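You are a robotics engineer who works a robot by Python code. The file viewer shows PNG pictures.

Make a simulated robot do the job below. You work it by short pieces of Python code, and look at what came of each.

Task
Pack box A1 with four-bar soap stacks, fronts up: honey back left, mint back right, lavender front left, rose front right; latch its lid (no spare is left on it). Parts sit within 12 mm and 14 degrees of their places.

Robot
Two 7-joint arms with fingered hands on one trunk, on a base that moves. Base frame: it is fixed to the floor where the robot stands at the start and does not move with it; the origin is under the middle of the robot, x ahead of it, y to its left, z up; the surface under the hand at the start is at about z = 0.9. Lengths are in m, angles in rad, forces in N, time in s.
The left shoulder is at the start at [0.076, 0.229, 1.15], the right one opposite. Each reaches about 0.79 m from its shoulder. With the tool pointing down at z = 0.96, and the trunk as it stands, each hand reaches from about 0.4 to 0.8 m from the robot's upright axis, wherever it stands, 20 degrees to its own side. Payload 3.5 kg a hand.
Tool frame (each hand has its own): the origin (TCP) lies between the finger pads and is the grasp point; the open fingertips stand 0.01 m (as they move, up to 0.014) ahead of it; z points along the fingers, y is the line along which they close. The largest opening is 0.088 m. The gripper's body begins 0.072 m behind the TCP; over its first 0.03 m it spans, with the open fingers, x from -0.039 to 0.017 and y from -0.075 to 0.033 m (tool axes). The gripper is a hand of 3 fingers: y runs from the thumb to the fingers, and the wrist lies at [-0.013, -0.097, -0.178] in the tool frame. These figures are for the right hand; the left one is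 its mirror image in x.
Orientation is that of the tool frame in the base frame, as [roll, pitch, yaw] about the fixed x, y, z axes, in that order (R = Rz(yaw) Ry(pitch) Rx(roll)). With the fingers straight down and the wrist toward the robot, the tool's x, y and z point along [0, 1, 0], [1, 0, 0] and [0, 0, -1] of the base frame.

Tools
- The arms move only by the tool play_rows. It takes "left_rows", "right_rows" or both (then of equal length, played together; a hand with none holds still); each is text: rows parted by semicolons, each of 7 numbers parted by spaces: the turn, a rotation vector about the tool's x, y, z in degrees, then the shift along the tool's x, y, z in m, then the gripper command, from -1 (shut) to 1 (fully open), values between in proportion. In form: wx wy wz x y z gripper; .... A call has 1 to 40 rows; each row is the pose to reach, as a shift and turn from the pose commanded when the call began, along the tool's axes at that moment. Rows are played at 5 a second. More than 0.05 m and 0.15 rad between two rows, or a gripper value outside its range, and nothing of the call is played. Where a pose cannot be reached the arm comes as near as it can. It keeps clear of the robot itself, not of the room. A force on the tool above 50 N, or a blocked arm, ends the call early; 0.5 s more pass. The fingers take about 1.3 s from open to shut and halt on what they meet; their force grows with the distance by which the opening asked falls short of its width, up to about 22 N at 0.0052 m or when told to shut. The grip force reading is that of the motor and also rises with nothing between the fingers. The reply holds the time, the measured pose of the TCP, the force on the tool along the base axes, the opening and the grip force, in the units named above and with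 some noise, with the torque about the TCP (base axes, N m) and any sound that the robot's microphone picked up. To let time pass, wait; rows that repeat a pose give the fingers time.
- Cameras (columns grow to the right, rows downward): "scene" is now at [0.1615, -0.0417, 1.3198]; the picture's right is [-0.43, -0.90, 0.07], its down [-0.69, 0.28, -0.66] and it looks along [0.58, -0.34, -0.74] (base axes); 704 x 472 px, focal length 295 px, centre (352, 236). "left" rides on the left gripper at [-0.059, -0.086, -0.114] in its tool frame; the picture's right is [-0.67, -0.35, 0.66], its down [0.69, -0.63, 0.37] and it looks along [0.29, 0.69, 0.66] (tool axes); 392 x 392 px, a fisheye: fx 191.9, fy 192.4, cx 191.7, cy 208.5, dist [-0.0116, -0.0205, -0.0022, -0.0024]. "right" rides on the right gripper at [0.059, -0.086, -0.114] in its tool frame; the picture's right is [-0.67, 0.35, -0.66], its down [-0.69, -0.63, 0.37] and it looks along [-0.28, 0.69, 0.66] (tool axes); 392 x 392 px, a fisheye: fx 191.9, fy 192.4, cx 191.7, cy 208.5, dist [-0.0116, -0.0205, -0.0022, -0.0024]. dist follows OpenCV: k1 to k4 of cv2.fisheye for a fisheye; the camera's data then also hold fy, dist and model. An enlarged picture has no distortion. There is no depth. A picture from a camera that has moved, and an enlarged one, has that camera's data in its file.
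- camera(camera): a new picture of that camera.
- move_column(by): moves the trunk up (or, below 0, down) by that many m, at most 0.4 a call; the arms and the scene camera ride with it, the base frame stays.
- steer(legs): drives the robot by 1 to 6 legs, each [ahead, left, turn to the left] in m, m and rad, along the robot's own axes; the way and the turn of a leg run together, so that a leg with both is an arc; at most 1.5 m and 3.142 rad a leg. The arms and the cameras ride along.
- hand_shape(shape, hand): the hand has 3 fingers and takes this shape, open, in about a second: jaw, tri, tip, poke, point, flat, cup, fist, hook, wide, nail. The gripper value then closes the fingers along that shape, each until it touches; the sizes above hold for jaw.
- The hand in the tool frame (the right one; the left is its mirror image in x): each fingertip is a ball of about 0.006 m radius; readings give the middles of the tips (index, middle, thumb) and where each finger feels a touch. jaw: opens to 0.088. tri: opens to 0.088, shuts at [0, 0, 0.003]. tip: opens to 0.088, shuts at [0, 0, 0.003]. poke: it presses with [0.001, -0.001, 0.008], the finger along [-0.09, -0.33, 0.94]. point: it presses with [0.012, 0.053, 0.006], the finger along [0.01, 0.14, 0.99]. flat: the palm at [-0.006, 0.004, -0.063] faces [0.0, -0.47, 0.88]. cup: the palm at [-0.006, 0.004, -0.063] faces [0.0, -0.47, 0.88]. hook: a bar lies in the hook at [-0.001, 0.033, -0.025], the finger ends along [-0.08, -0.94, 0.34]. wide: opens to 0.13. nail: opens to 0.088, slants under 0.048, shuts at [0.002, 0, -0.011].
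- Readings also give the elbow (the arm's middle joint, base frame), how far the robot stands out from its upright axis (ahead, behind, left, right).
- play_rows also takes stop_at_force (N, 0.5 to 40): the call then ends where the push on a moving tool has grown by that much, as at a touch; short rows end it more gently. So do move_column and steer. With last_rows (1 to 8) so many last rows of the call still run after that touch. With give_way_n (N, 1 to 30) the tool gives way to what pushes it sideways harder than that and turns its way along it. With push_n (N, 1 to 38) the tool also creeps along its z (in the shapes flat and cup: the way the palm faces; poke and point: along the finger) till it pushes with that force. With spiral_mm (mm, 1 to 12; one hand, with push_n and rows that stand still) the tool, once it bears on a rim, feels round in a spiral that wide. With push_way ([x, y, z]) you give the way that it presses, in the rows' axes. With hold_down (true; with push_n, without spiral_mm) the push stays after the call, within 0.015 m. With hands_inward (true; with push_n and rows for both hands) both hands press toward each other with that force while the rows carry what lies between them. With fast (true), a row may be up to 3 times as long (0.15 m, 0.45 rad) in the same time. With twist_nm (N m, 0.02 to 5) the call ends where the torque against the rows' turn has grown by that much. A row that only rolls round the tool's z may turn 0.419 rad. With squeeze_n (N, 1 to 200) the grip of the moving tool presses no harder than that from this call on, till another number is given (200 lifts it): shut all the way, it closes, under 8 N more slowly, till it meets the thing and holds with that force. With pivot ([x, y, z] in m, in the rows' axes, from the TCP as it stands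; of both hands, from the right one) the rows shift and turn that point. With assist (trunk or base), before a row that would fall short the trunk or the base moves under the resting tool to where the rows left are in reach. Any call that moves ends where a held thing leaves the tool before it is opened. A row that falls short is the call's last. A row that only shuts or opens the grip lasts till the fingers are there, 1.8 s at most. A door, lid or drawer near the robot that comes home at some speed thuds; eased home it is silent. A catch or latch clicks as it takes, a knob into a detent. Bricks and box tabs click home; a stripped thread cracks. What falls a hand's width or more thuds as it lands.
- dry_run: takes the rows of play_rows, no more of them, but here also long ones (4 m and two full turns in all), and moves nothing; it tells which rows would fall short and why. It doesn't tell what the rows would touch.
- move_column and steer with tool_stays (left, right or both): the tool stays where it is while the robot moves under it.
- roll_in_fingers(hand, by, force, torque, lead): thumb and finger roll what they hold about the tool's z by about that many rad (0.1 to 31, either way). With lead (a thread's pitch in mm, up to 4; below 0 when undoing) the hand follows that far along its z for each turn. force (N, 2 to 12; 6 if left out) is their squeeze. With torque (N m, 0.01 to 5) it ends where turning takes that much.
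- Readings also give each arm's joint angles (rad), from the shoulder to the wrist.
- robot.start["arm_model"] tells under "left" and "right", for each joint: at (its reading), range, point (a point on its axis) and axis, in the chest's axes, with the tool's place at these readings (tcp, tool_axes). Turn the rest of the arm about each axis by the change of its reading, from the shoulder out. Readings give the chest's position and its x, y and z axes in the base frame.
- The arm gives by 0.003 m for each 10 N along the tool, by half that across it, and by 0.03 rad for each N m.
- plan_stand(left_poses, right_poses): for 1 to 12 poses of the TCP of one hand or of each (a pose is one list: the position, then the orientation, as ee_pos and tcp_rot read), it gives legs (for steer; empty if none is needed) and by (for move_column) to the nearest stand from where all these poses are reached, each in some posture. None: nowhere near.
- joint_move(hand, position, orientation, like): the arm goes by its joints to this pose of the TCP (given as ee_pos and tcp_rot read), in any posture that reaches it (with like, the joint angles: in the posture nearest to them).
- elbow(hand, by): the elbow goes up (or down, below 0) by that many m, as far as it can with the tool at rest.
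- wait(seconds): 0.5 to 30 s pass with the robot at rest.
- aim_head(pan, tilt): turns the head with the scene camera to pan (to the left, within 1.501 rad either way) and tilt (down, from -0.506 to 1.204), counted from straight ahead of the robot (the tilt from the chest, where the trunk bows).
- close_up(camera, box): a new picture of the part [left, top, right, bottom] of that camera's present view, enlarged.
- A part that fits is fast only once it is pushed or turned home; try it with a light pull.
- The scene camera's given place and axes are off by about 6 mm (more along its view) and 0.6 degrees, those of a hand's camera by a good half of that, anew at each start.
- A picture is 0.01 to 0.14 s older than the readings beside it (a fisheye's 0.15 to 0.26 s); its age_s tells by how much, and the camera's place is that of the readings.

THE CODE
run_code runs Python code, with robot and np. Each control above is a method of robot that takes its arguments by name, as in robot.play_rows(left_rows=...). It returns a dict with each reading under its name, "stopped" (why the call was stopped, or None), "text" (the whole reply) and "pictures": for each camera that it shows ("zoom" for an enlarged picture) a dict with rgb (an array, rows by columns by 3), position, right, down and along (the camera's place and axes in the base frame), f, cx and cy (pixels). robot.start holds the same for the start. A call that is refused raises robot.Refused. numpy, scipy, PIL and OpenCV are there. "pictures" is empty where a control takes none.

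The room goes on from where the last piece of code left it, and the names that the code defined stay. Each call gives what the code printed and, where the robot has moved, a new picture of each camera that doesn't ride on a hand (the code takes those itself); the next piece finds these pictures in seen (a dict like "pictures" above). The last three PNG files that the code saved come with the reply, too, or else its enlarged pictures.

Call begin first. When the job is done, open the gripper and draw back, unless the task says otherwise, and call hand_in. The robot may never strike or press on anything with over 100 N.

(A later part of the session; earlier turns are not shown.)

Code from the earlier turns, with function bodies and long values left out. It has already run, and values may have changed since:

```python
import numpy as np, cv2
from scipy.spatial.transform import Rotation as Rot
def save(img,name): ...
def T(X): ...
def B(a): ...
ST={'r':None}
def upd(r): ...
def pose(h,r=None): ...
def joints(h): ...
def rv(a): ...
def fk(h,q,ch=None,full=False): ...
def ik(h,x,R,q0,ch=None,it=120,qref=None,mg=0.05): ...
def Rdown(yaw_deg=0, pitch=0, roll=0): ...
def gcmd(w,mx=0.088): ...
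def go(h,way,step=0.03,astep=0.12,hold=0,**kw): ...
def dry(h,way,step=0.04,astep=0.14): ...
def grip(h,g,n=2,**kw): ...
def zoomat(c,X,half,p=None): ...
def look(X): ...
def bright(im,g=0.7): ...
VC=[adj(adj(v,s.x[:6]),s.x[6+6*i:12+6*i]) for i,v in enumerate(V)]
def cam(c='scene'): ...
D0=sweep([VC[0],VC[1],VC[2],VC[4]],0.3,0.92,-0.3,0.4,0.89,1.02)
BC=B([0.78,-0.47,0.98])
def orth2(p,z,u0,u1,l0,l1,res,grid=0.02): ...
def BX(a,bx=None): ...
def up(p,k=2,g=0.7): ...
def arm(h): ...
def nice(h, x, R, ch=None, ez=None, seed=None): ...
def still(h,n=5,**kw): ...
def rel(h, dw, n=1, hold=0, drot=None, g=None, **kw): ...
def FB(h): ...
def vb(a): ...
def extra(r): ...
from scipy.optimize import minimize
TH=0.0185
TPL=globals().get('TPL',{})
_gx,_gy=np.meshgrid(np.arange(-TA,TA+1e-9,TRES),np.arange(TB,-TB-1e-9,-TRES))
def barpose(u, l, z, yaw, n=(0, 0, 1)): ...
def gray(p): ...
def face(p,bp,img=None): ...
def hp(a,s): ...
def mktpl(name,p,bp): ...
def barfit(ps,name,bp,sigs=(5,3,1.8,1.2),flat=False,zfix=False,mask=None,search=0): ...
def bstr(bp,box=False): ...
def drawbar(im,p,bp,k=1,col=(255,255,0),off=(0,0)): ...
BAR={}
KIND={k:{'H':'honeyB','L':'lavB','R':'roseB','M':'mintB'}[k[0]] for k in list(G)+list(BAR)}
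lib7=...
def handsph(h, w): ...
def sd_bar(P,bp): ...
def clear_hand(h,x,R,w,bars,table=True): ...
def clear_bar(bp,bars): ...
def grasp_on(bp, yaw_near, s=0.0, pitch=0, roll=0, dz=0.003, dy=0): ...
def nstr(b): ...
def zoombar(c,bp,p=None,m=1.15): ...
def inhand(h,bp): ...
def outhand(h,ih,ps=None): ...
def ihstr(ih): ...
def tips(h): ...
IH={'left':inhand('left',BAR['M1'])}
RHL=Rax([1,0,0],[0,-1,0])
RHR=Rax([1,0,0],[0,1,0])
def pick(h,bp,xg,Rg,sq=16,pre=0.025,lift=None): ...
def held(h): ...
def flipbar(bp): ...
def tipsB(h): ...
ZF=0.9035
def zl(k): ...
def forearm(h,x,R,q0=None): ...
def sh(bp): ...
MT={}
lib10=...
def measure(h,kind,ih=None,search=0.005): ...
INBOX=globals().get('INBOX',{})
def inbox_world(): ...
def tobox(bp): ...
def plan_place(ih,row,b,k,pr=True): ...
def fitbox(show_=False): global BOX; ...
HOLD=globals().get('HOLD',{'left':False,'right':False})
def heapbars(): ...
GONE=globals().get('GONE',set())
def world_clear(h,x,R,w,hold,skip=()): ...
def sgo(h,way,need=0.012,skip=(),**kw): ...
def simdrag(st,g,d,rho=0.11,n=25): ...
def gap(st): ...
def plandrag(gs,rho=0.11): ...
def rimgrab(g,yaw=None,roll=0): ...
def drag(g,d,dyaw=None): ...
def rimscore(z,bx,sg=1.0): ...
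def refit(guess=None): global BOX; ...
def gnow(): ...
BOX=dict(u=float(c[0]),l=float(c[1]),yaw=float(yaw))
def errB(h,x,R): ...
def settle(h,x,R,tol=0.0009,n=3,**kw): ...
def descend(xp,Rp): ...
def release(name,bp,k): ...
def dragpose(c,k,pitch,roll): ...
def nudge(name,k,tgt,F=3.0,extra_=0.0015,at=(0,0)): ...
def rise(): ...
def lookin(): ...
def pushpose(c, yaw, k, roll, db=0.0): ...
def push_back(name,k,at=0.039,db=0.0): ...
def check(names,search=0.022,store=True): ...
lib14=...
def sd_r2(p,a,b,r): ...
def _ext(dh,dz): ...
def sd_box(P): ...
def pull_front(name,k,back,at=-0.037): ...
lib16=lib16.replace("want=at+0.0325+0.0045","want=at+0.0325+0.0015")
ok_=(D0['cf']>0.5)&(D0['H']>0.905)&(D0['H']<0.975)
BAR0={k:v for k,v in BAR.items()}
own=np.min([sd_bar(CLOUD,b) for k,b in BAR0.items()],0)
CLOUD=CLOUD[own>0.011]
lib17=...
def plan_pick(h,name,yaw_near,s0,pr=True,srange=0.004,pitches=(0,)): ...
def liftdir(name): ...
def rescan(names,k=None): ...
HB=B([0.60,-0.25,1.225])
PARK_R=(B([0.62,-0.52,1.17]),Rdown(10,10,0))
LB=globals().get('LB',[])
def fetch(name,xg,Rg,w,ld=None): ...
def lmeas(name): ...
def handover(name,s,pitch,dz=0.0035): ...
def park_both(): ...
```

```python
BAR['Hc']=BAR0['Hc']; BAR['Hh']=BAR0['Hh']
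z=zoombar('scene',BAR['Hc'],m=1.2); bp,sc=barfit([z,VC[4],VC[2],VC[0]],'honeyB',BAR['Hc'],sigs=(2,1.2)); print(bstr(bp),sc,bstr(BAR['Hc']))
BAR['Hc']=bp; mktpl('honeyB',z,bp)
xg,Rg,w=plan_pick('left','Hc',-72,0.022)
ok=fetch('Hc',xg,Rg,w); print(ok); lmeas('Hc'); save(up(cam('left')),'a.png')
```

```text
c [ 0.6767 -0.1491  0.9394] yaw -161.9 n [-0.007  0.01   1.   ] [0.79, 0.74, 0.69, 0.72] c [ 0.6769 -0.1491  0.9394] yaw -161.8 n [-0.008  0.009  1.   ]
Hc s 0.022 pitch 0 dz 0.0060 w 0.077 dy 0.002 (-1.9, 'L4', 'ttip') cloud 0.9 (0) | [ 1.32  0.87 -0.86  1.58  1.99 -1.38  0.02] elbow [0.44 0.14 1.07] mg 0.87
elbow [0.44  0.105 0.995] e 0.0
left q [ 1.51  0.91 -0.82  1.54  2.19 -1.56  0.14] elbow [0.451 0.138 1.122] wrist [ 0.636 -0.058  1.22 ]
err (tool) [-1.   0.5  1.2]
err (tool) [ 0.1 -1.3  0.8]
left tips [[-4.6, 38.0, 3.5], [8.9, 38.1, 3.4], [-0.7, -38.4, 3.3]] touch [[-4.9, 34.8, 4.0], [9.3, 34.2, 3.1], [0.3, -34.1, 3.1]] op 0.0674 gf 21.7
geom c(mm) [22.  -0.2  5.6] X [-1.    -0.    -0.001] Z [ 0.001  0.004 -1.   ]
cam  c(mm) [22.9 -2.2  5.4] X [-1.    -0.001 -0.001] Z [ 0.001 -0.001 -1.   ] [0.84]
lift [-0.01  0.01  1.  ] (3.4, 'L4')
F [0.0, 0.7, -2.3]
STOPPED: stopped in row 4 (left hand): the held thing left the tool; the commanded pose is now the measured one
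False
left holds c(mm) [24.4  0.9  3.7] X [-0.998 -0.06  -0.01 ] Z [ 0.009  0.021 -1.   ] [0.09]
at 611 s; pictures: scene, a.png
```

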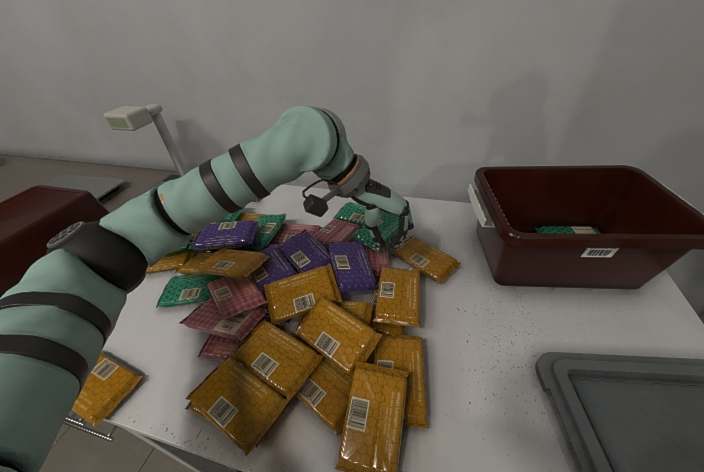

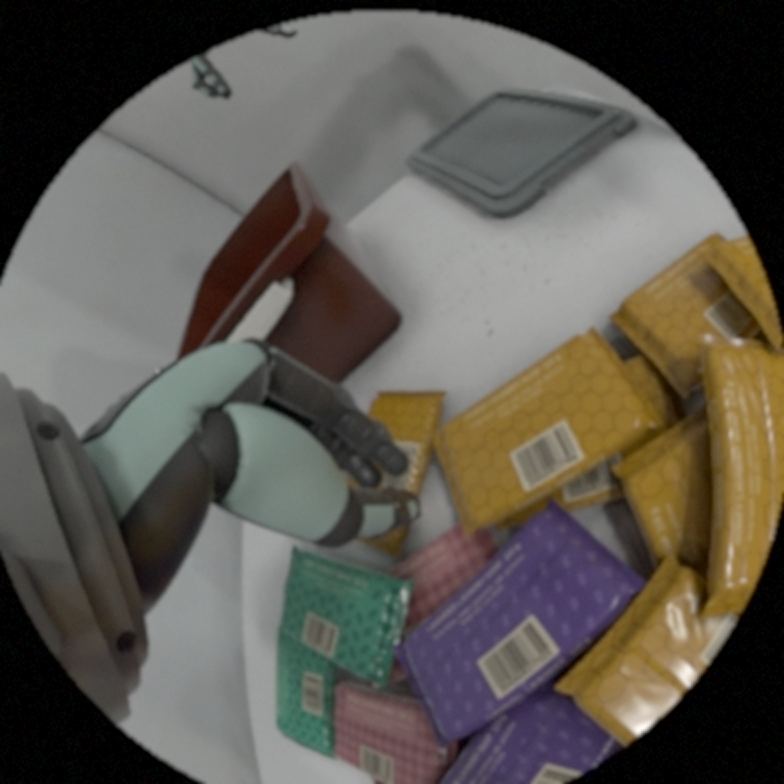

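```python
HOLD['left']=False; GONE.discard('Hc')
lib7=lib7.replace("(0.051,0.0325,0.008),0.003","(0.051,0.0335,0.008),0.003"); open('lib7.py','w').write(lib7); exec(lib7)
rel('left',[0,0,0.06],n=3); sgo('left',(B([0.56,0.08,1.2]),Rdown(-25),gcmd(0.079)),hold=1)
p=cam(); z=zoomat('scene',B([0.71,-0.19,0.92]),95,p); save(orth2(z,0.908,0.60,0.86,-0.34,-0.04,0.0004,0.02),'a.png')
rescan(['L4','M4','Hh','Hb','R5','L2'])
save(up(z),'b.png')
```

```text
L4 moved [-0.9 -0.7  0.7] turn 0.4 [0.84] c [ 0.6459 -0.0954  0.9329] yaw -151.0 n [ 0.078 -0.284  0.956]
M4 moved [-0.1 -0.4 -0.1] turn 0.3 [0.95] c [ 0.7673 -0.1269  0.9235] yaw 154.4 n [-0.004 -0.     1.   ]
Hh moved [ 0.1 -0.9  0.4] turn 0.4 [0.96] c [ 0.608  -0.1872  0.9237] yaw -175.7 n [-0.004  0.014  1.   ]
Hb moved [ 0.1 -0.3 -0.1] turn 2.2 [0.86] c [ 0.5641 -0.0365  0.9364] yaw -58.0 n [-0.331 -0.13   0.935]
R5 moved [ 0.1 -0.6 -0.2] turn 0.2 [0.85] c [ 0.7415 -0.0335  0.9166] yaw 169.2 n [ 0.194 -0.031  0.98 ]
L2 moved [-0.4 -0.9  0.3] turn 0.5 [0.72] c [ 0.6492 -0.0126  0.9337] yaw -122.5 n [-0.102 -0.183  0.978]
at 615 s; pictures: scene, a.png, b.png
```

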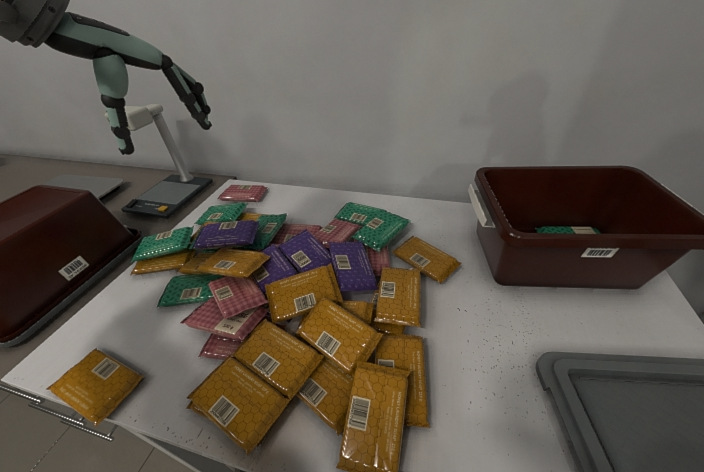

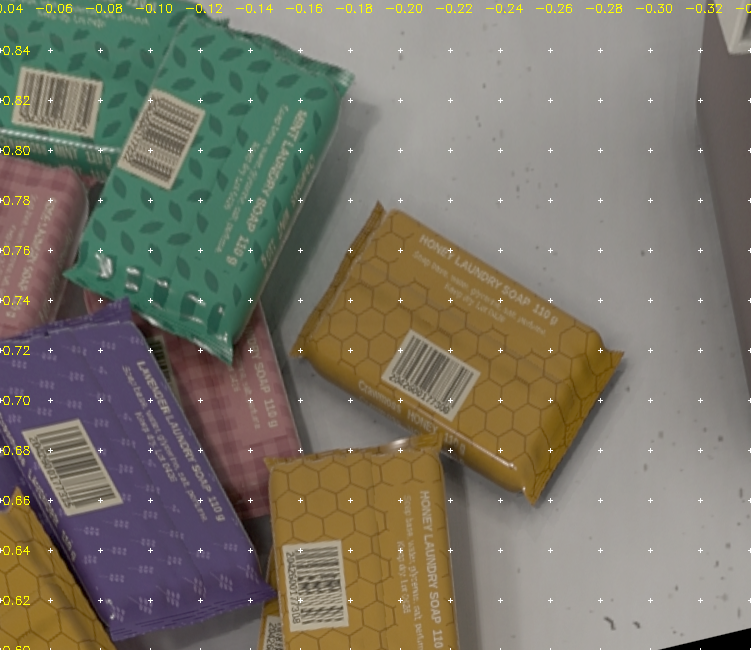

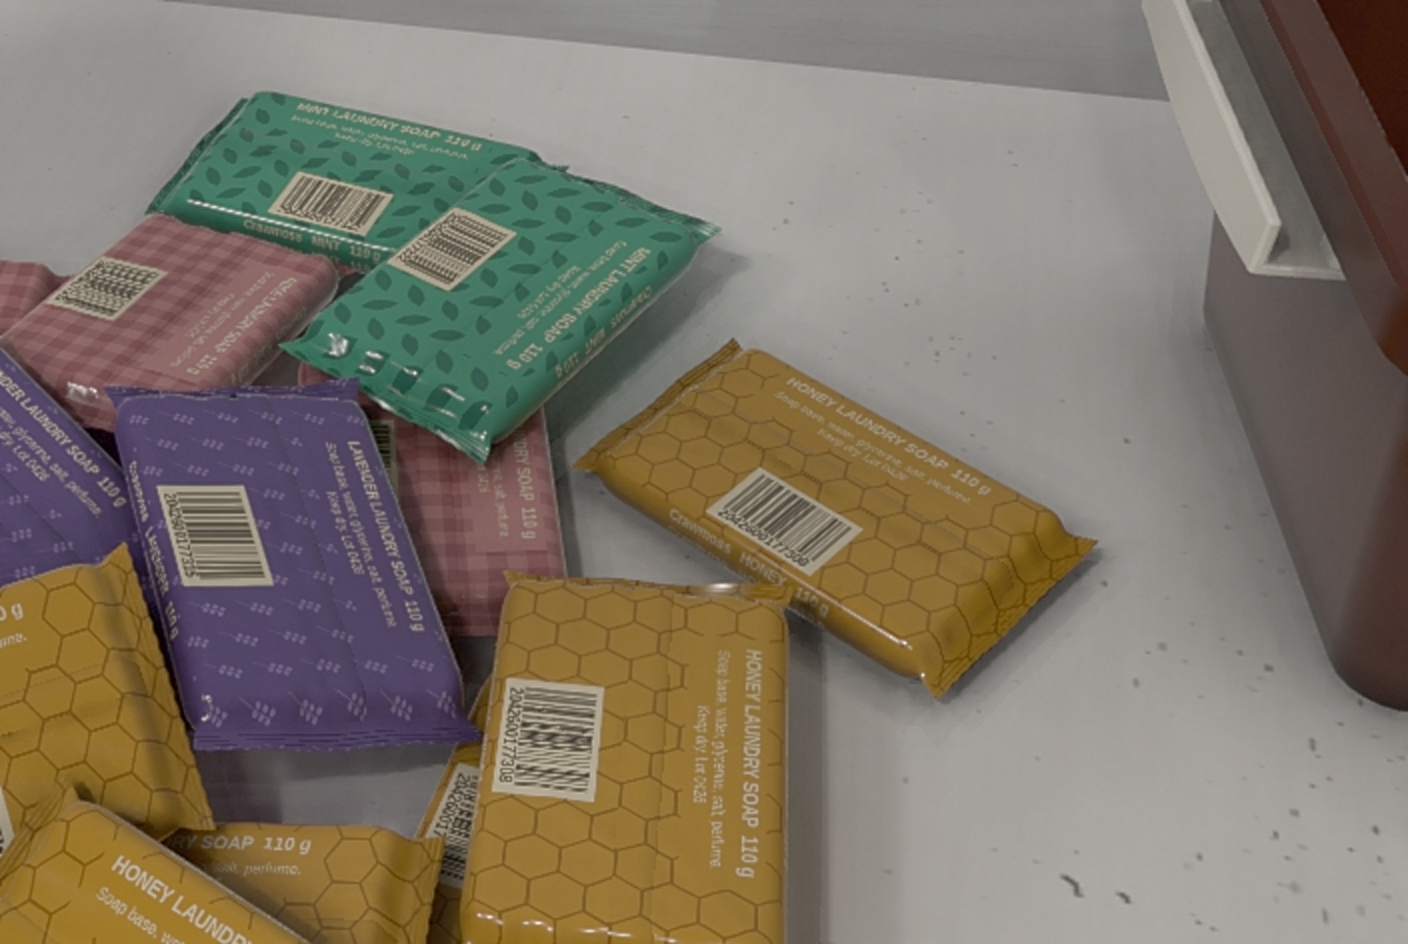

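```python
BAR['Hc'],sc=barfit(zoombar('scene',barpose(0.72,-0.223,0.908,-121),m=1.3),'honeyB',barpose(0.72,-0.223,0.908,-121),search=0.01); print(bstr(BAR['Hc']),sc)
g=barpose(0.70,-0.122,0.908,-171); BAR['R7']=g; KIND['R7']='roseB'
lib17=lib17.replace("for dz in (0.003,0.0045,0.006):","for dz in DZS:").replace("-0.5*(dz-0.003)*1000","-0.9*(dz-0.001)*1000").replace("+(2 if c[1]=='table' else 0)","+(4.3 if c[1]=='table' else 1.0 if c[2] in ('ftip','ttip') else 0)")
lib17=lib17.replace("sq=200,pre=0.03","sq=SQL,pre=0.03").replace("    rel(h,[0,0,0.04],n=5,hold=1); return held(h)","    lmeas(name); tips(h)\n    if abs(IH[h][1][2,0])>0.2 or IH[h][0][2]>0.007: print('SAGS'); return False\n    rel(h,[0,0,0.04],n=6,hold=1); return held(h)")
lib17+="\nDZS=(0.001,0.002,0.003,0.004); SQL=18\n"
open('lib17.py','w').write(lib17); exec(lib17)
xg,Rg,w=plan_pick('left','Hc',-31,0.017,srange=0.002)
print(world_clear('left',xg,Rg,w,False,skip=('heap','table')))
ok=fetch('Hc',xg,Rg,w); print(ok); lmeas('Hc')
```

```text
c [ 0.7198 -0.222   0.9055] yaw -121.9 n [-0.012 -0.006  1.   ] [0.92]
Hc s 0.015 pitch 0 dz 0.0010 w 0.077 dy 0.002 (-0.4, 'Hh', 'thumb') cloud -3.9 (9) | [ 1.51  0.65 -1.17  1.45  1.4  -1.23  0.97] elbow [0.48 0.07 1.08] mg 1.05
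(0.035188454265287175, 'box', 'palm')
elbow [0.478 0.065 1.07 ] e 0.0001
STOPPED: stopped in row 8 (left hand): the force on the tool changed by as much as was asked; the commanded pose now li
err (tool) [-0.5  0.9 -2.5]
BLOCKED
left tips [[-4.8, 43.9, 3.5], [9.6, 45.3, 3.9], [-0.5, -45.5, 2.6]] touch [] op 0.0778 gf 0.0
PICK FAILED
False
left holds c(mm) [14.5 -4.  -0.2] X [-1.    -0.007 -0.009] Z [ 0.009 -0.006 -1.   ] [0.74]
at 625 s; pictures: scene, 956_zoom.png, 967_zoom.png
```

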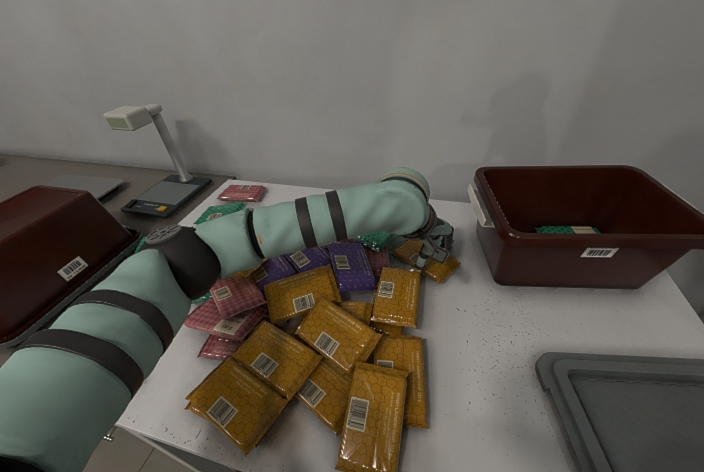

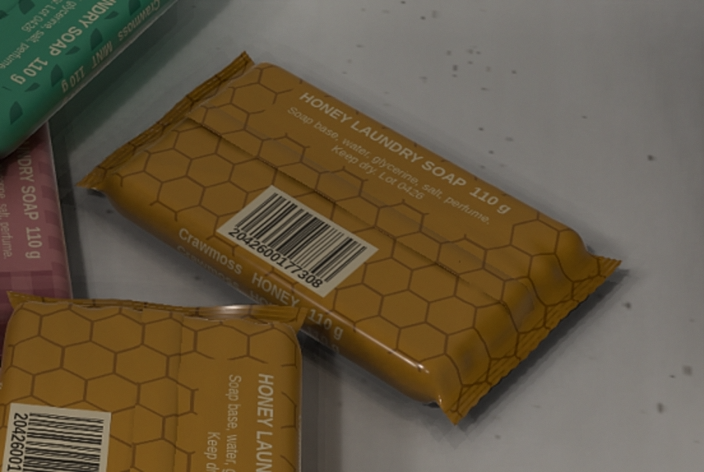

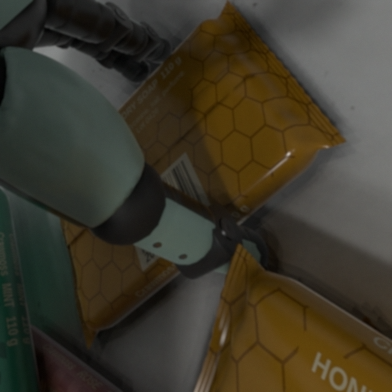

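```python
zs=zoombar('left',BAR['Hc'])
c=BAR['Hc'][0]; p=cam(); d=(c-p['position']); BAR['Hc']=barpose(*T(p['position']+d*(0.9077-p['position'][2])/d[2]),-121.9)
rel('left',[0,0,0.0007],n=1)
grip('left',-1,n=2,squeeze_n=18); tips('left'); print(held('left'))
IH['left']=inhand('left',sh(BAR['Hc'])); t=np.array(ST['r']['left_fingertips']); c=IH['left'][0].copy(); c[1]=((t[0,1]+t[1,1])/2+t[2,1])/2; IH['left']=(c,IH['left'][1])
ih,sc,z,bp=measure('left','honeyB'); print('geom',ihstr(IH['left'])); print('cam ',ihstr(ih),sc); LB.append(IH['left'][0]-ih[0])
rel('left',[0,0,0.012],n=5,stop_at_force=5); lmeas('Hc'); tips('left')
rel('left',B([0.004,0,0.02]),n=5,hold=3); lmeas('Hc'); tips('left'); GONE.add('Hc'); HOLD['left']=True
```

```text
left tips [[-5.2, 39.4, 3.4], [8.2, 38.3, 3.1], [-0.4, -37.3, 3.4]] touch [[-4.8, 36.3, 2.7], [9.0, 35.6, 4.0], [-0.7, -33.1, 2.7]] op 0.0638 gf 17.9
True
geom c(mm) [14.3  0.8  1.9] X [-1.    -0.001 -0.008] Z [ 0.008 -0.001 -1.   ]
cam  c(mm) [15.6 -1.   0.4] X [-1.     0.011  0.001] Z [-0.002 -0.017 -1.   ] [0.75]
left holds c(mm) [14.6  0.7  1.6] X [-0.999  0.011 -0.035] Z [ 0.035 -0.016 -0.999] [0.72]
left tips [[-5.2, 39.4, 3.4], [8.2, 38.3, 3.1], [-0.4, -37.3, 3.4]] touch [[-4.9, 35.7, 2.7], [8.3, 36.1, 2.7], [-0.1, -33.4, 3.2]] op 0.0613 gf 18.4
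left holds c(mm) [14.6  0.7  1.7] X [-0.999  0.011 -0.038] Z [ 0.038 -0.017 -0.999] [0.74]
left tips [[-5.2, 39.4, 3.4], [8.2, 38.3, 3.1], [-0.4, -37.3, 3.4]] touch [[-4.5, 36.1, 2.6], [8.6, 35.0, 2.5], [-0.3, -32.8, 3.0]] op 0.0613 gf 17.5
at 630 s; pictures: scene, 978_zoom.png, 983_zoom.png, 988_zoom.png
```

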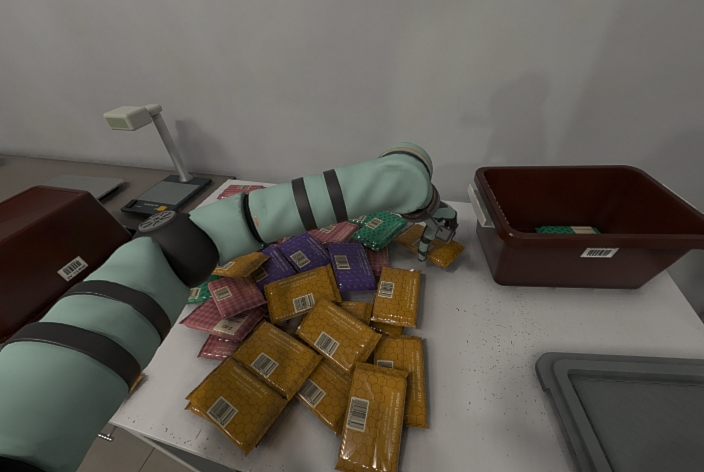

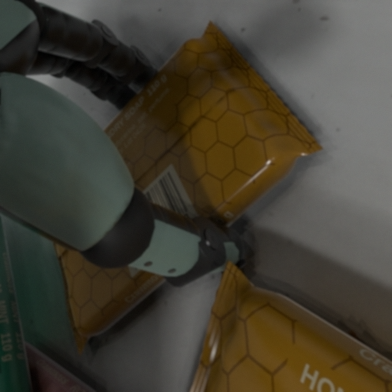

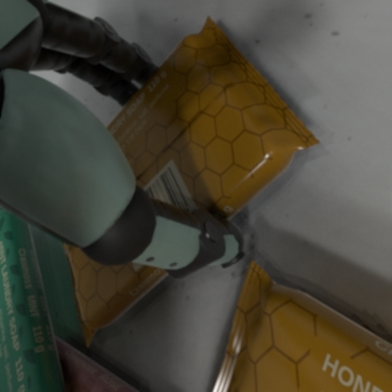

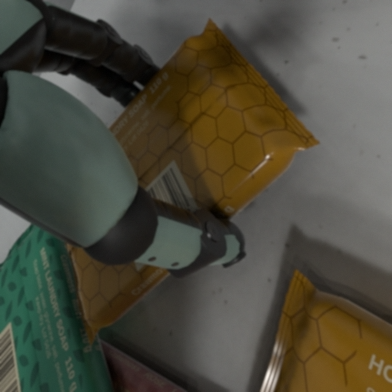

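```python
lib17=lib17.replace("def handover(name,s,pitch,dz=0.0035):","def present(name,s,pitch):").replace("    bf_=flipbar(outhand('left',IH['left'])); xr,Rr=grasp_on","def handover(name,s,pitch,dz=0.002):\n    bf_=flipbar(outhand('left',IH['left'])); xr,Rr=grasp_on").replace("grip('right',-1,n=2,squeeze_n=200); tips('right'); assert","grip('right',-1,n=2,squeeze_n=19); tips('right'); assert")
open('lib17.py','w').write(lib17); exec(lib17)
rel('left',[0,0,0.05],n=6)
present('Hc',0.017,4); arm('right')
def newfront(kind):
    x,R=pose('right'); go('right',(x+B([0.035,0.03,-0.03]),None,None),hold=3)
    bf_=flipbar(outhand('left',IH['left'])); z=zoombar('right',bf_,m=1.3)
    bp,sc=barfit(z,'mintF',bf_,mask=lambda x,y:(x>0.002)&((y>0.009)|(y<-0.004)),search=0.005,sigs=(3,2,1.5)); print(sc,(T(bp[0]-bf_[0])*1000).round(1),np.degrees(Rot.from_matrix(bp[1]@bf_[1].T).as_rotvec()).round(1))
    f=mktpl(kind,z,bp); im=drawbar(up(z),z,bp,2); im[:286,:452]=cv2.resize(bright(f),(452,286)); save(im,'a.png')
    go('right',(x,None,None))
newfront('honeyF')
```

```text
left holds c(mm) [14.5  0.6  1.5] X [-0.999  0.01  -0.042] Z [ 0.042 -0.016 -0.999] [0.77]
Traceback (most recent call last):
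  File "code95", line 5, in <module>
    present('Hc',0.017,4); arm('right')
    ~~~~~~~^^^^^^^^^^^^^^
AssertionError: ('too near', (-0.0004331693518400501, 'box', 'bar'))
at 635 s; pictures: scene, 994_zoom.png
```

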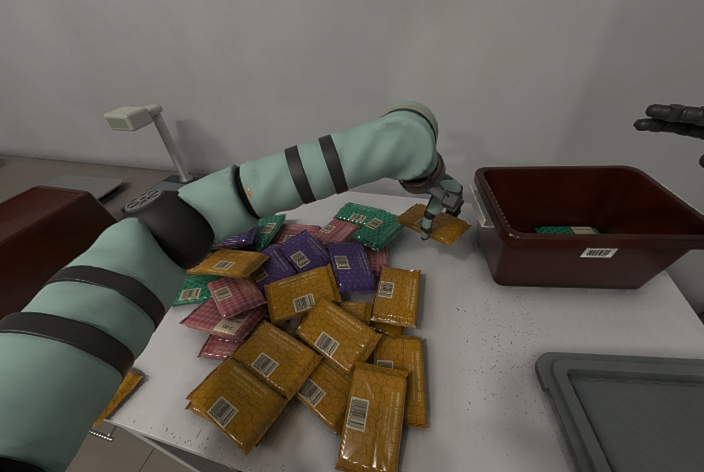

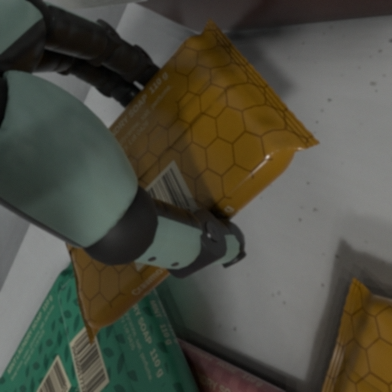

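```python
x,R=pose('left'); sgo('left',(x+B([-0.01,0.035,0.01]),None,None),need=0.003,step=0.01)
present('Hc',0.017,4); arm('right')
def newfront(kind):
    x,R=pose('right'); go('right',(x+B([0.035,0.03,-0.03]),None,None),hold=3)
    bf_=flipbar(outhand('left',IH['left'])); z=zoombar('right',bf_,m=1.3)
    bp,sc=barfit(z,'mintF',bf_,mask=lambda x,y:(x>0.002)&((y>0.009)|(y<-0.004)),search=0.005,sigs=(3,2,1.5)); print(sc,(T(bp[0]-bf_[0])*1000).round(1),np.degrees(Rot.from_matrix(bp[1]@bf_[1].T).as_rotvec()).round(1))
    f=mktpl(kind,z,bp); im=drawbar(up(z),z,bp,2); f=cv2.resize(bright(f),(452,286)); im[:286,:452]=f; save(im,'a.png')
    go('right',(x,None,None))
newfront('honeyF')
```

```text
left holds c(mm) [14.6  0.4  2. ] X [-0.998  0.002 -0.066] Z [ 0.066 -0.014 -0.997] [0.74]
left q [ 1.27  0.92 -0.48  2.13  1.13 -0.85  2.42] elbow [0.43  0.161 1.071] wrist [ 0.498 -0.069  1.229]
left holds c(mm) [14.5  0.4  1.5] X [-0.998  0.006 -0.059] Z [ 0.059 -0.014 -0.998] [0.81]
right q [ 0.86  1.54 -0.4   2.1   2.49 -0.2   0.96] elbow [ 0.287 -0.768  1.129] wrist [ 0.502 -0.585  1.185]
[0.93] [ 1.5 -5.   0.9] [ 0.5  0.8 -0.8]
at 645 s; pictures: scene, a.png
```

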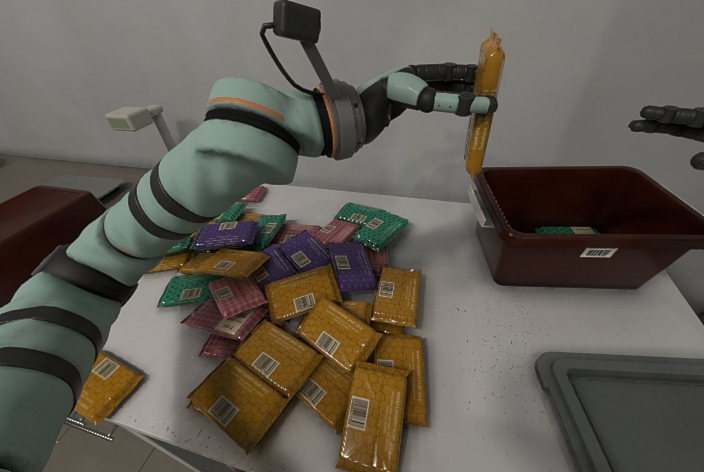

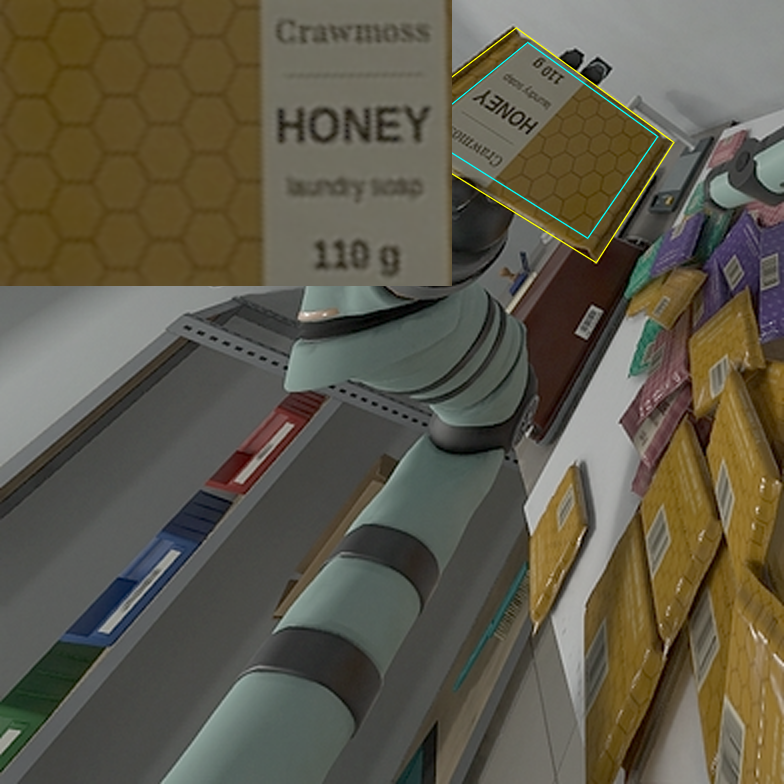

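```python
def newfront(kind):
    x,R=pose('right'); go('right',(x+B([0.02,0.06,0.0]),None,None),hold=3)
    bf_=flipbar(outhand('left',IH['left'])); z=zoombar('right',bf_,m=1.15); n=bf_[1][:,2]
    mk=lambda x,y:(x>0.002)&((y>0.009)|(y<-0.004)); W=mk(_gx,_gy); Tn=hp(TPL['mintF'],1.8)*W
    def bpof(v): return bf_[0]+bf_[1]@np.array([v[0],v[1],0])/1000,bf_[1]@rv([0,0,v[2]/50])
    cost=lambda v:-(hp(face(z,bpof(v),gray(z)),1.8)*Tn).sum()/(Tn*Tn).sum()
    v0=min(([a,b,0] for a in range(-5,6) for b in range(-5,6)),key=cost)
    s=minimize(cost,v0,method='Nelder-Mead',options=dict(initial_simplex=np.vstack([v0,v0+np.eye(3)*0.6]),xatol=0.03)); bp=bpof(s.x); print(s.x,s.fun)
    f=mktpl(kind,z,bp); im=drawbar(up(z),z,bp,2); f=cv2.resize(bright(f),(452,286)); im[-286:,:452]=f; save(im,'a.png')
newfront('honeyF')
handover('Hc',0.017,4)
look(HB); z=zoomat('scene',HB,70); save(bright(z['rgb']),'b.png')
print(ihstr(IH['right'])); ih,sc,z,bp=measure('right','honeyF'); print(ihstr(ih),sc)
```

```text
[ 0.7789 -2.5966 -1.6841] -0.915594220161438
finger gap 6.9
err [-0.6  0.7 -0.7]
right tips [[5.3, 39.9, 4.0], [-8.5, 38.9, 3.0], [-1.1, -37.0, 2.9]] touch [[5.1, 36.0, 3.7], [-8.8, 36.3, 3.3], [0.4, -33.3, 2.7]] op 0.0627 gf 19.2
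c(mm) [17.6 -0.   4. ] X [ 0.997 -0.001  0.07 ] Z [ 0.07   0.001 -0.997]
c(mm) [17.2  2.   4. ] X [0.998 0.029 0.063] Z [ 0.063 -0.021 -0.998] [0.92]
at 657 s; pictures: scene, a.png, b.png
```

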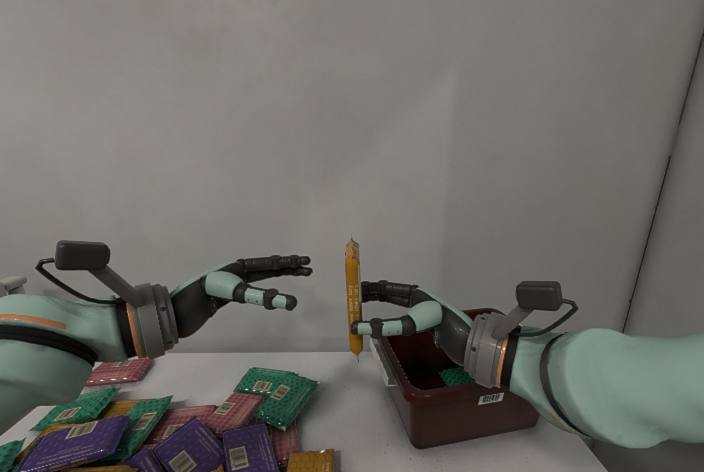

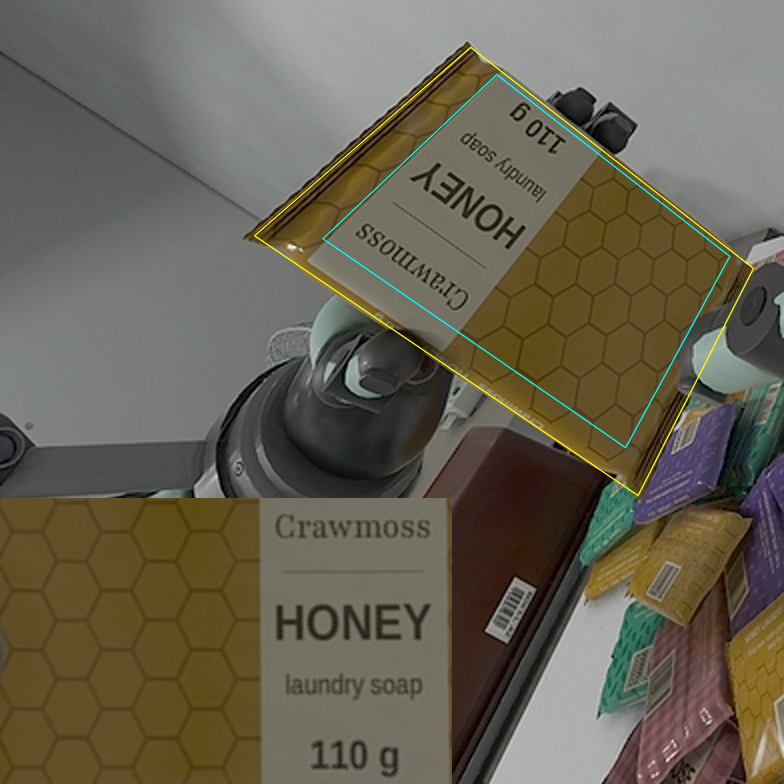

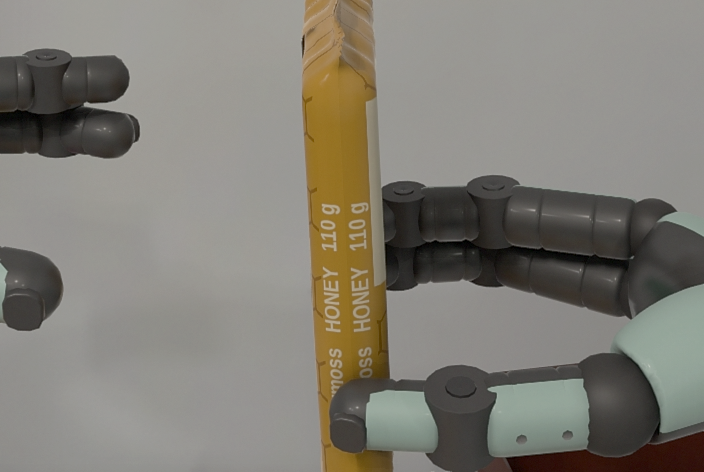

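```python
IH['right']=ih
PARK_R=(B([0.60,-0.48,1.12]),Rdown(10,10,0))
park_both(); tips('right'); arm('right')
ih,sc,z,bp=measure('right','honeyF'); print(ihstr(ih),sc); IH['right']=ih
look(BC); fitbox(); xp,Rp,bpp=plan_place(IH['right'],'back',0.0580,0)
```

```text
right tips [[5.1, 39.0, 4.0], [-9.3, 38.8, 2.8], [-0.4, -36.6, 2.0]] touch [[5.6, 35.9, 3.3], [-8.7, 34.7, 2.6], [-0.3, -34.8, 2.7]] op 0.0604 gf 18.6
right q [ 2.6   1.57 -2.09  1.99  2.13 -1.09  1.03] elbow [ 0.283 -0.72   1.287] wrist [ 0.51  -0.537  1.299]
c(mm) [17.3  2.   4.9] X [0.995 0.028 0.099] Z [ 0.099 -0.017 -0.995] [0.96]
box {'u': 0.7798, 'l': -0.4482, 'yaw': 10.9} moved [-0.1 -0.2  0. ]
plan a,dz,roll,pitch [23.7  3.9  0.  -0.1] min 2.0 [(2.0, 'box', 'ftip'), (2.0, 'box', 'middle'), (5.5, 'box', 'ttip'), (26.3, 'M1', 'ftip')] forearm (12.5, 0.0002, array([ 0.466, -0.606,  1.112]))
at 666 s; pictures: scene, 1044_zoom.png, 1048_zoom.png
```

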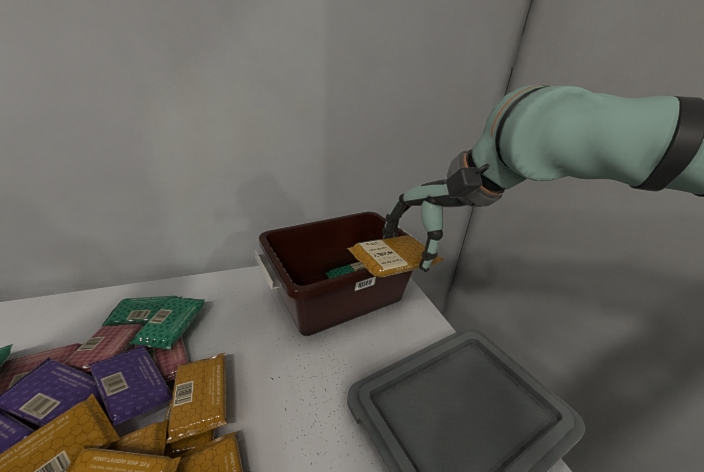

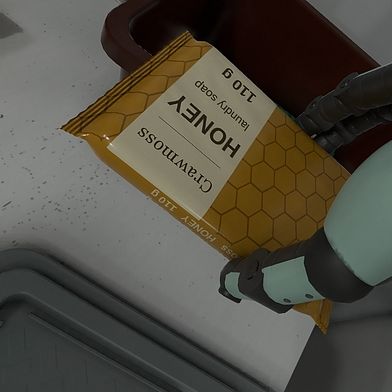

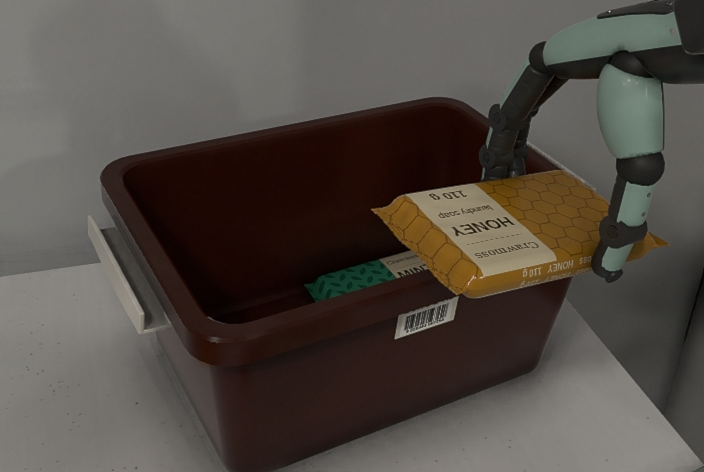

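```python
def after_release(name):
    x,R=pose('right'); k=int(round((INBOX[name][0][2]-ZF)/TH-0.5)); zc=ZF+TH*(k+1)+0.024
    rel('right',[0,0,max(0.004,zc-x[2])],n=5,hold=2)
    g=inbox_world()[name]; z=zoombar('right',g); bp,sc=barfit(z,KIND[name],g,search=0.008,sigs=(3,2,1.5)); c,R=tobox(bp)
    print('landed',(c*1000).round(1),'yaw %.1f'%np.degrees(np.arctan2(R[1,0],R[0,0])),R[:,2].round(3),sc)
    if sc[0]>0.6: INBOX[name]=(np.r_[c[:2],INBOX[name][0][2]],rv([0,0,np.arctan2(R[1,0],R[0,0])]))
    return sc[0]>0.6 and R[2,2]>0.997
descend(xp,Rp); release('Hc',bpp,0)
if after_release('Hc'): push_back('Hc',0,0.038)
rise(); lookin(); fitbox(); check(['Hc','M1','R1'])
```

```text
forearm (15.0, 0.0001, array([ 0.469, -0.577,  1.197]))
at release [ 0.9 -0.2  0.2] [-0.2 -0.3  0. ] [-0.3 -0.4 -0.8] forearm (14.7, 0.0001, array([ 0.468, -0.577,  1.194]))
right tips [[4.6, 40.6, 3.7], [-9.0, 41.9, 3.0], [-0.2, -42.4, 1.9]] touch [] op 0.0699 gf 0.1
landed [ 26.9  59.3 911.4] yaw 88.8 [0.005 0.017 1.   ] [0.87]
push Hc 11.1 roll 17.0 clear 4.1 forearm 32.4 35.3
end [0.7 0.1 0.6] [ 0.2 -0.  -0.2] [-1.2 -0.1  2.3]
box {'u': 0.7809, 'l': -0.4478, 'yaw': 10.58} moved [ 1.1  0.4 -0.3]
Hc a,b,z [ 34.8  59.  912.6] (z 911.5) yaw 90.5 n [0.011 0.002 1.   ] [0.94]
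M1 a,b,z [ 38.9 -56.8 914.5] (z 911.5) yaw -90.2 n [-0.006  0.003  1.   ] [0.99]
R1 a,b,z [-38.1 -56.4 914.1] (z 911.5) yaw 89.6 n [-0.007  0.008  1.   ] [0.92]
at 702 s; pictures: scene, in.png
```

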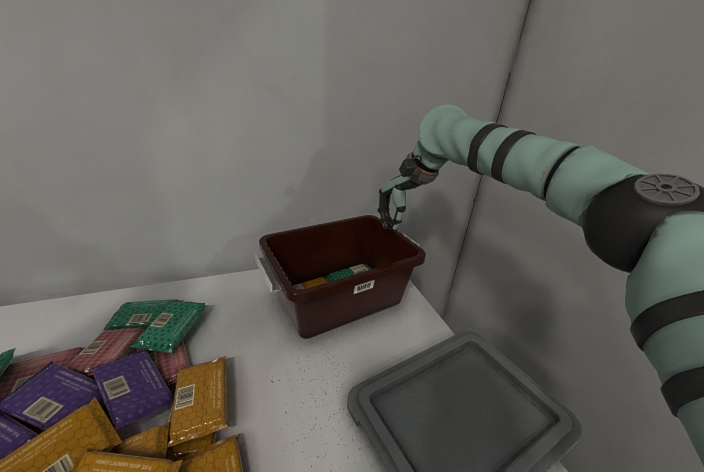

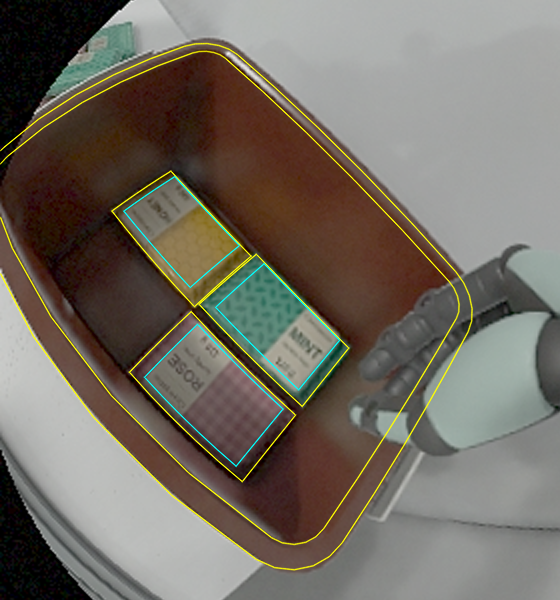

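```python
INBOX['Hc']=(np.array([0.0358,0.059,zl(0)]),INBOX['Hc'][1])
lib14=lib14.replace("x=x-vb([0.003+0.003*roll/18,0,0])","x=x-vb([0.002+0.0025*roll/18,0,0])"); open('lib14.py','w').write(lib14); exec(lib14)
push_back('Hc',0,0.040)
rise(); lookin(); fitbox(); check(['Hc','M1','R1'])
```

```text
push Hc 4.2 roll 13.0 clear 5.0 forearm 28.3 29.4
STOPPED: stopped in row 4 (right hand): the force on the tool changed by as much as was asked; the commanded pose now l
end [-2.8 -0.3  2.9] [-0.2  0.2  0.2] [-1.4 -0.7  2.5]
box {'u': 0.7827, 'l': -0.4471, 'yaw': 9.91} moved [ 1.8  0.7 -0.7]
Hc a,b,z [ 33.9  58.8 912.6] (z 911.5) yaw 90.8 n [0.011 0.004 1.   ] [0.94]
M1 a,b,z [ 38.5 -56.9 914.7] (z 911.5) yaw -89.9 n [-0.005  0.004  1.   ] [0.99]
R1 a,b,z [-38.4 -56.8 914.1] (z 911.5) yaw 89.9 n [-0.005  0.009  1.   ] [0.92]
at 719 s; pictures: scene, in.png
```

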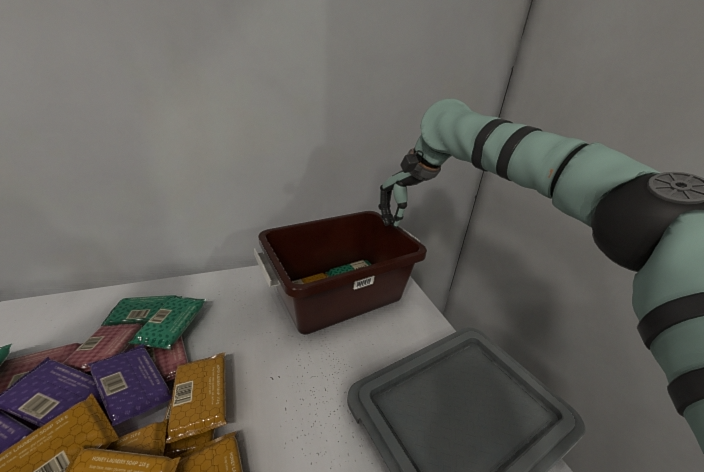

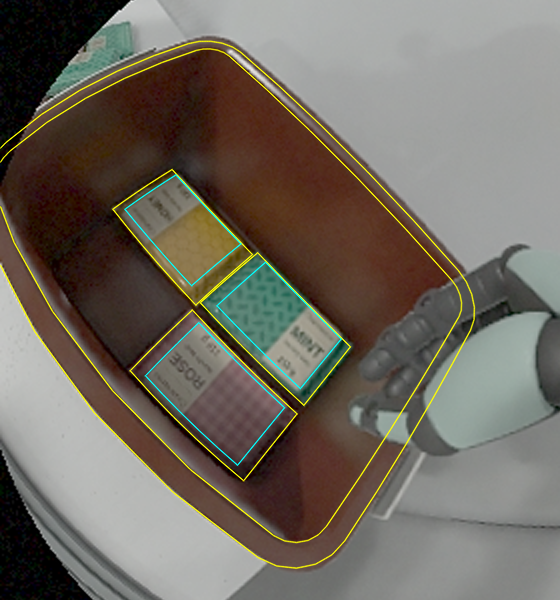

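```python
INBOX['Hc']=(np.array([0.0353,0.0588,zl(0)]),INBOX['Hc'][1]); INBOX['M1']=(np.array([0.040,-0.057,zl(0)]),INBOX['M1'][1]); INBOX['R1']=(np.array([-0.0375,-0.057,zl(0)]),INBOX['R1'][1])
lib10=lib10.replace("WREL=0.0705","WREL=0.0695").replace("3*np.maximum(2.0-dd,0).sum()","3*np.maximum((2.0 if row=='back' else 1.1)-dd,0).sum()").replace("at=0.030 if row=='back' else -0.037","at=0.037 if row=='back' else -0.036").replace("for q in bars.values()]\n        dd.append","for q in bars.values()]\n        dd.append")
lib10=lib10.replace("(sd_bar(P,q)-S[:,3]).min()+0.0008","(sd_bar(P,q)-S[:,3]).min()+(0.0008 if row=='back' else -0.0003)")
lib10=lib10[:lib10.index('def lookin')]; open('lib10.py','w').write(lib10); exec(lib10)
def rescan(names):
    p=cam(); z=None
    for n in names:
        z=zoombar('scene',BAR[n],p,m=1.3); bp,sc=barfit(z,KIND[n],BAR[n],search=0.008); d=bp[0]-BAR[n][0]; ry=BAR[n][0]-p['position']; ry/=np.linalg.norm(ry); dp=d-ry*(d@ry); tn=np.degrees(Rot.from_matrix(bp[1]@BAR[n][1].T).magnitude())
        mv=sc[0]>0.5 and (np.linalg.norm(dp)>0.0015 or tn>2.5 or abs(d@ry)>0.005)
        print(n,'across',(T(dp)*1000).round(1),'along %.1f turn %.1f'%(d@ry*1000,tn),sc,'MOVED '+bstr(bp) if mv else '')
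        if mv: BAR[n]=bp
    save(drawbar(bright(z['rgb']).copy(),z,BAR[names[-1]]),'scan.png')
def stow_right():
    sgo('right',[(BX([-0.05,-0.1,1.12]),None,None),(B([0.62,-0.50,1.17]),Rdown(10,20,0),gcmd(0.081))])
stow_right(); look(B([0.65,0.1,0.93])); rescan(['Ha','L1'])
xg,Rg,w=plan_pick('left','L1',17,0.017,srange=0.002)
```

```text
Ha across [-0.3  0.1 -0.2] along 1.5 turn 0.3 [0.85] 
L1 across [-0.1 -0.1 -0.2] along -2.4 turn 0.1 [0.91] 
L1 s 0.017 pitch 0 dz 0.0030 w 0.075 dy 0.000 (3.1, 'Ha', 'ttip') cloud 39.2 (0) | [ 1.31  1.59 -1.11  1.85  1.55 -1.27  1.4 ] elbow [0.31 0.27 1.16] mg 0.87
at 723 s; pictures: scene, scan.png
```

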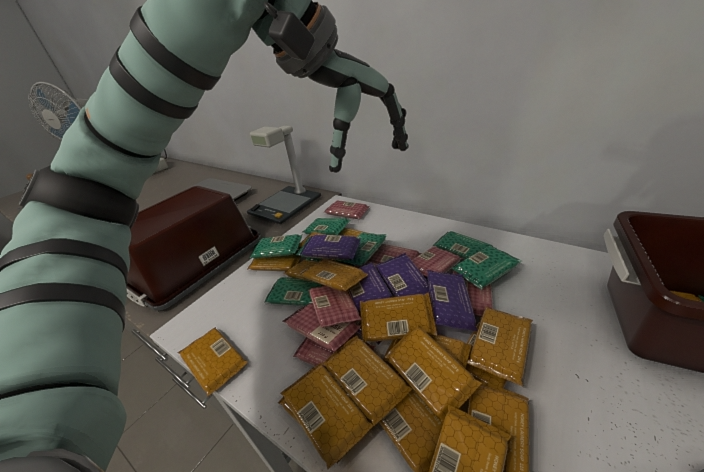

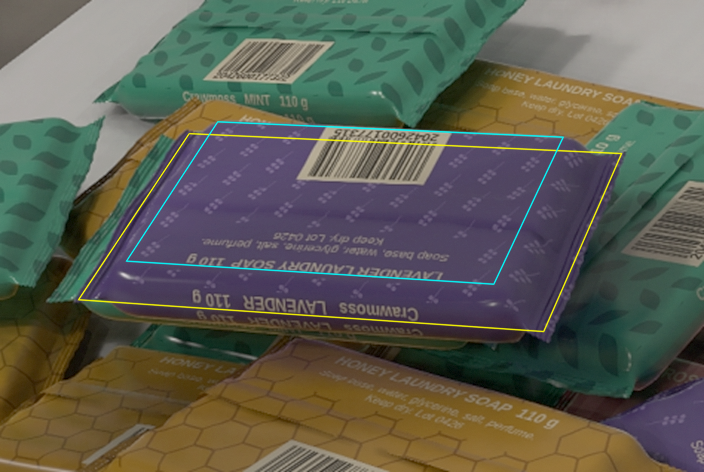

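```python
DZS=(0.002,); xg,Rg,w=plan_pick('left','L1',17,0.017,srange=0.001)
ok=fetch('L1',xg,Rg,w); print(ok)
if ok:
    present('L1',0.016,4); newfront('lavF')
```

```text
L1 s 0.017 pitch 0 dz 0.0020 w 0.075 dy 0.000 (2.1, 'Ha', 'ttip') cloud 38.7 (0) | [ 1.31  1.59 -1.11  1.85  1.54 -1.27  1.4 ] elbow [0.31 0.27 1.16] mg 0.87
elbow [0.306 0.269 1.127] e 0.0003
err (tool) [-1.1  0.7  0.6]
err (tool) [-0.2 -0.2  0.1]
left tips [[-4.9, 37.1, 3.3], [8.5, 37.2, 2.7], [0.1, -38.9, 2.6]] touch [[-5.1, 34.3, 4.0], [9.1, 34.2, 2.4], [-0.9, -33.8, 2.5]] op 0.0681 gf 17.8
geom c(mm) [17.1 -0.9  2. ] X [ 1.     0.002 -0.001] Z [-0.001  0.002 -1.   ]
cam  c(mm) [17.6 -1.8  0.7] X [ 1.    -0.003 -0.005] Z [-0.005 -0.003 -1.   ] [0.88]
lift [-0.    0.04  1.  ] (8.9, 'Ha')
F [-0.2, 0.3, -1.6]
left holds c(mm) [16.4 -0.3  2.9] X [ 0.999 -0.005  0.039] Z [ 0.039 -0.004 -0.999] [0.88]
left tips [[-4.0, 36.6, 4.8], [8.5, 37.2, 2.7], [-0.9, -38.3, 2.9]] touch [[-4.8, 32.8, 4.3], [8.6, 33.6, 2.9], [-0.3, -36.4, 3.7]] op 0.0672 gf 18.3
True
left holds c(mm) [16.3 -0.3  3.1] X [ 0.999 -0.005  0.043] Z [ 0.044 -0.003 -0.999] [0.87]
left q [ 1.28  0.92 -0.48  2.12  1.15 -0.86  2.42] elbow [0.433 0.161 1.069] wrist [ 0.5   -0.068  1.227]
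left holds c(mm) [16.9 -0.6  2.6] X [ 0.999 -0.016  0.049] Z [ 0.049 -0.003 -0.999] [0.9]
[ 0.5145 -0.5328  0.5549] -0.9354143142700195
at 746 s; pictures: scene, a.png
```

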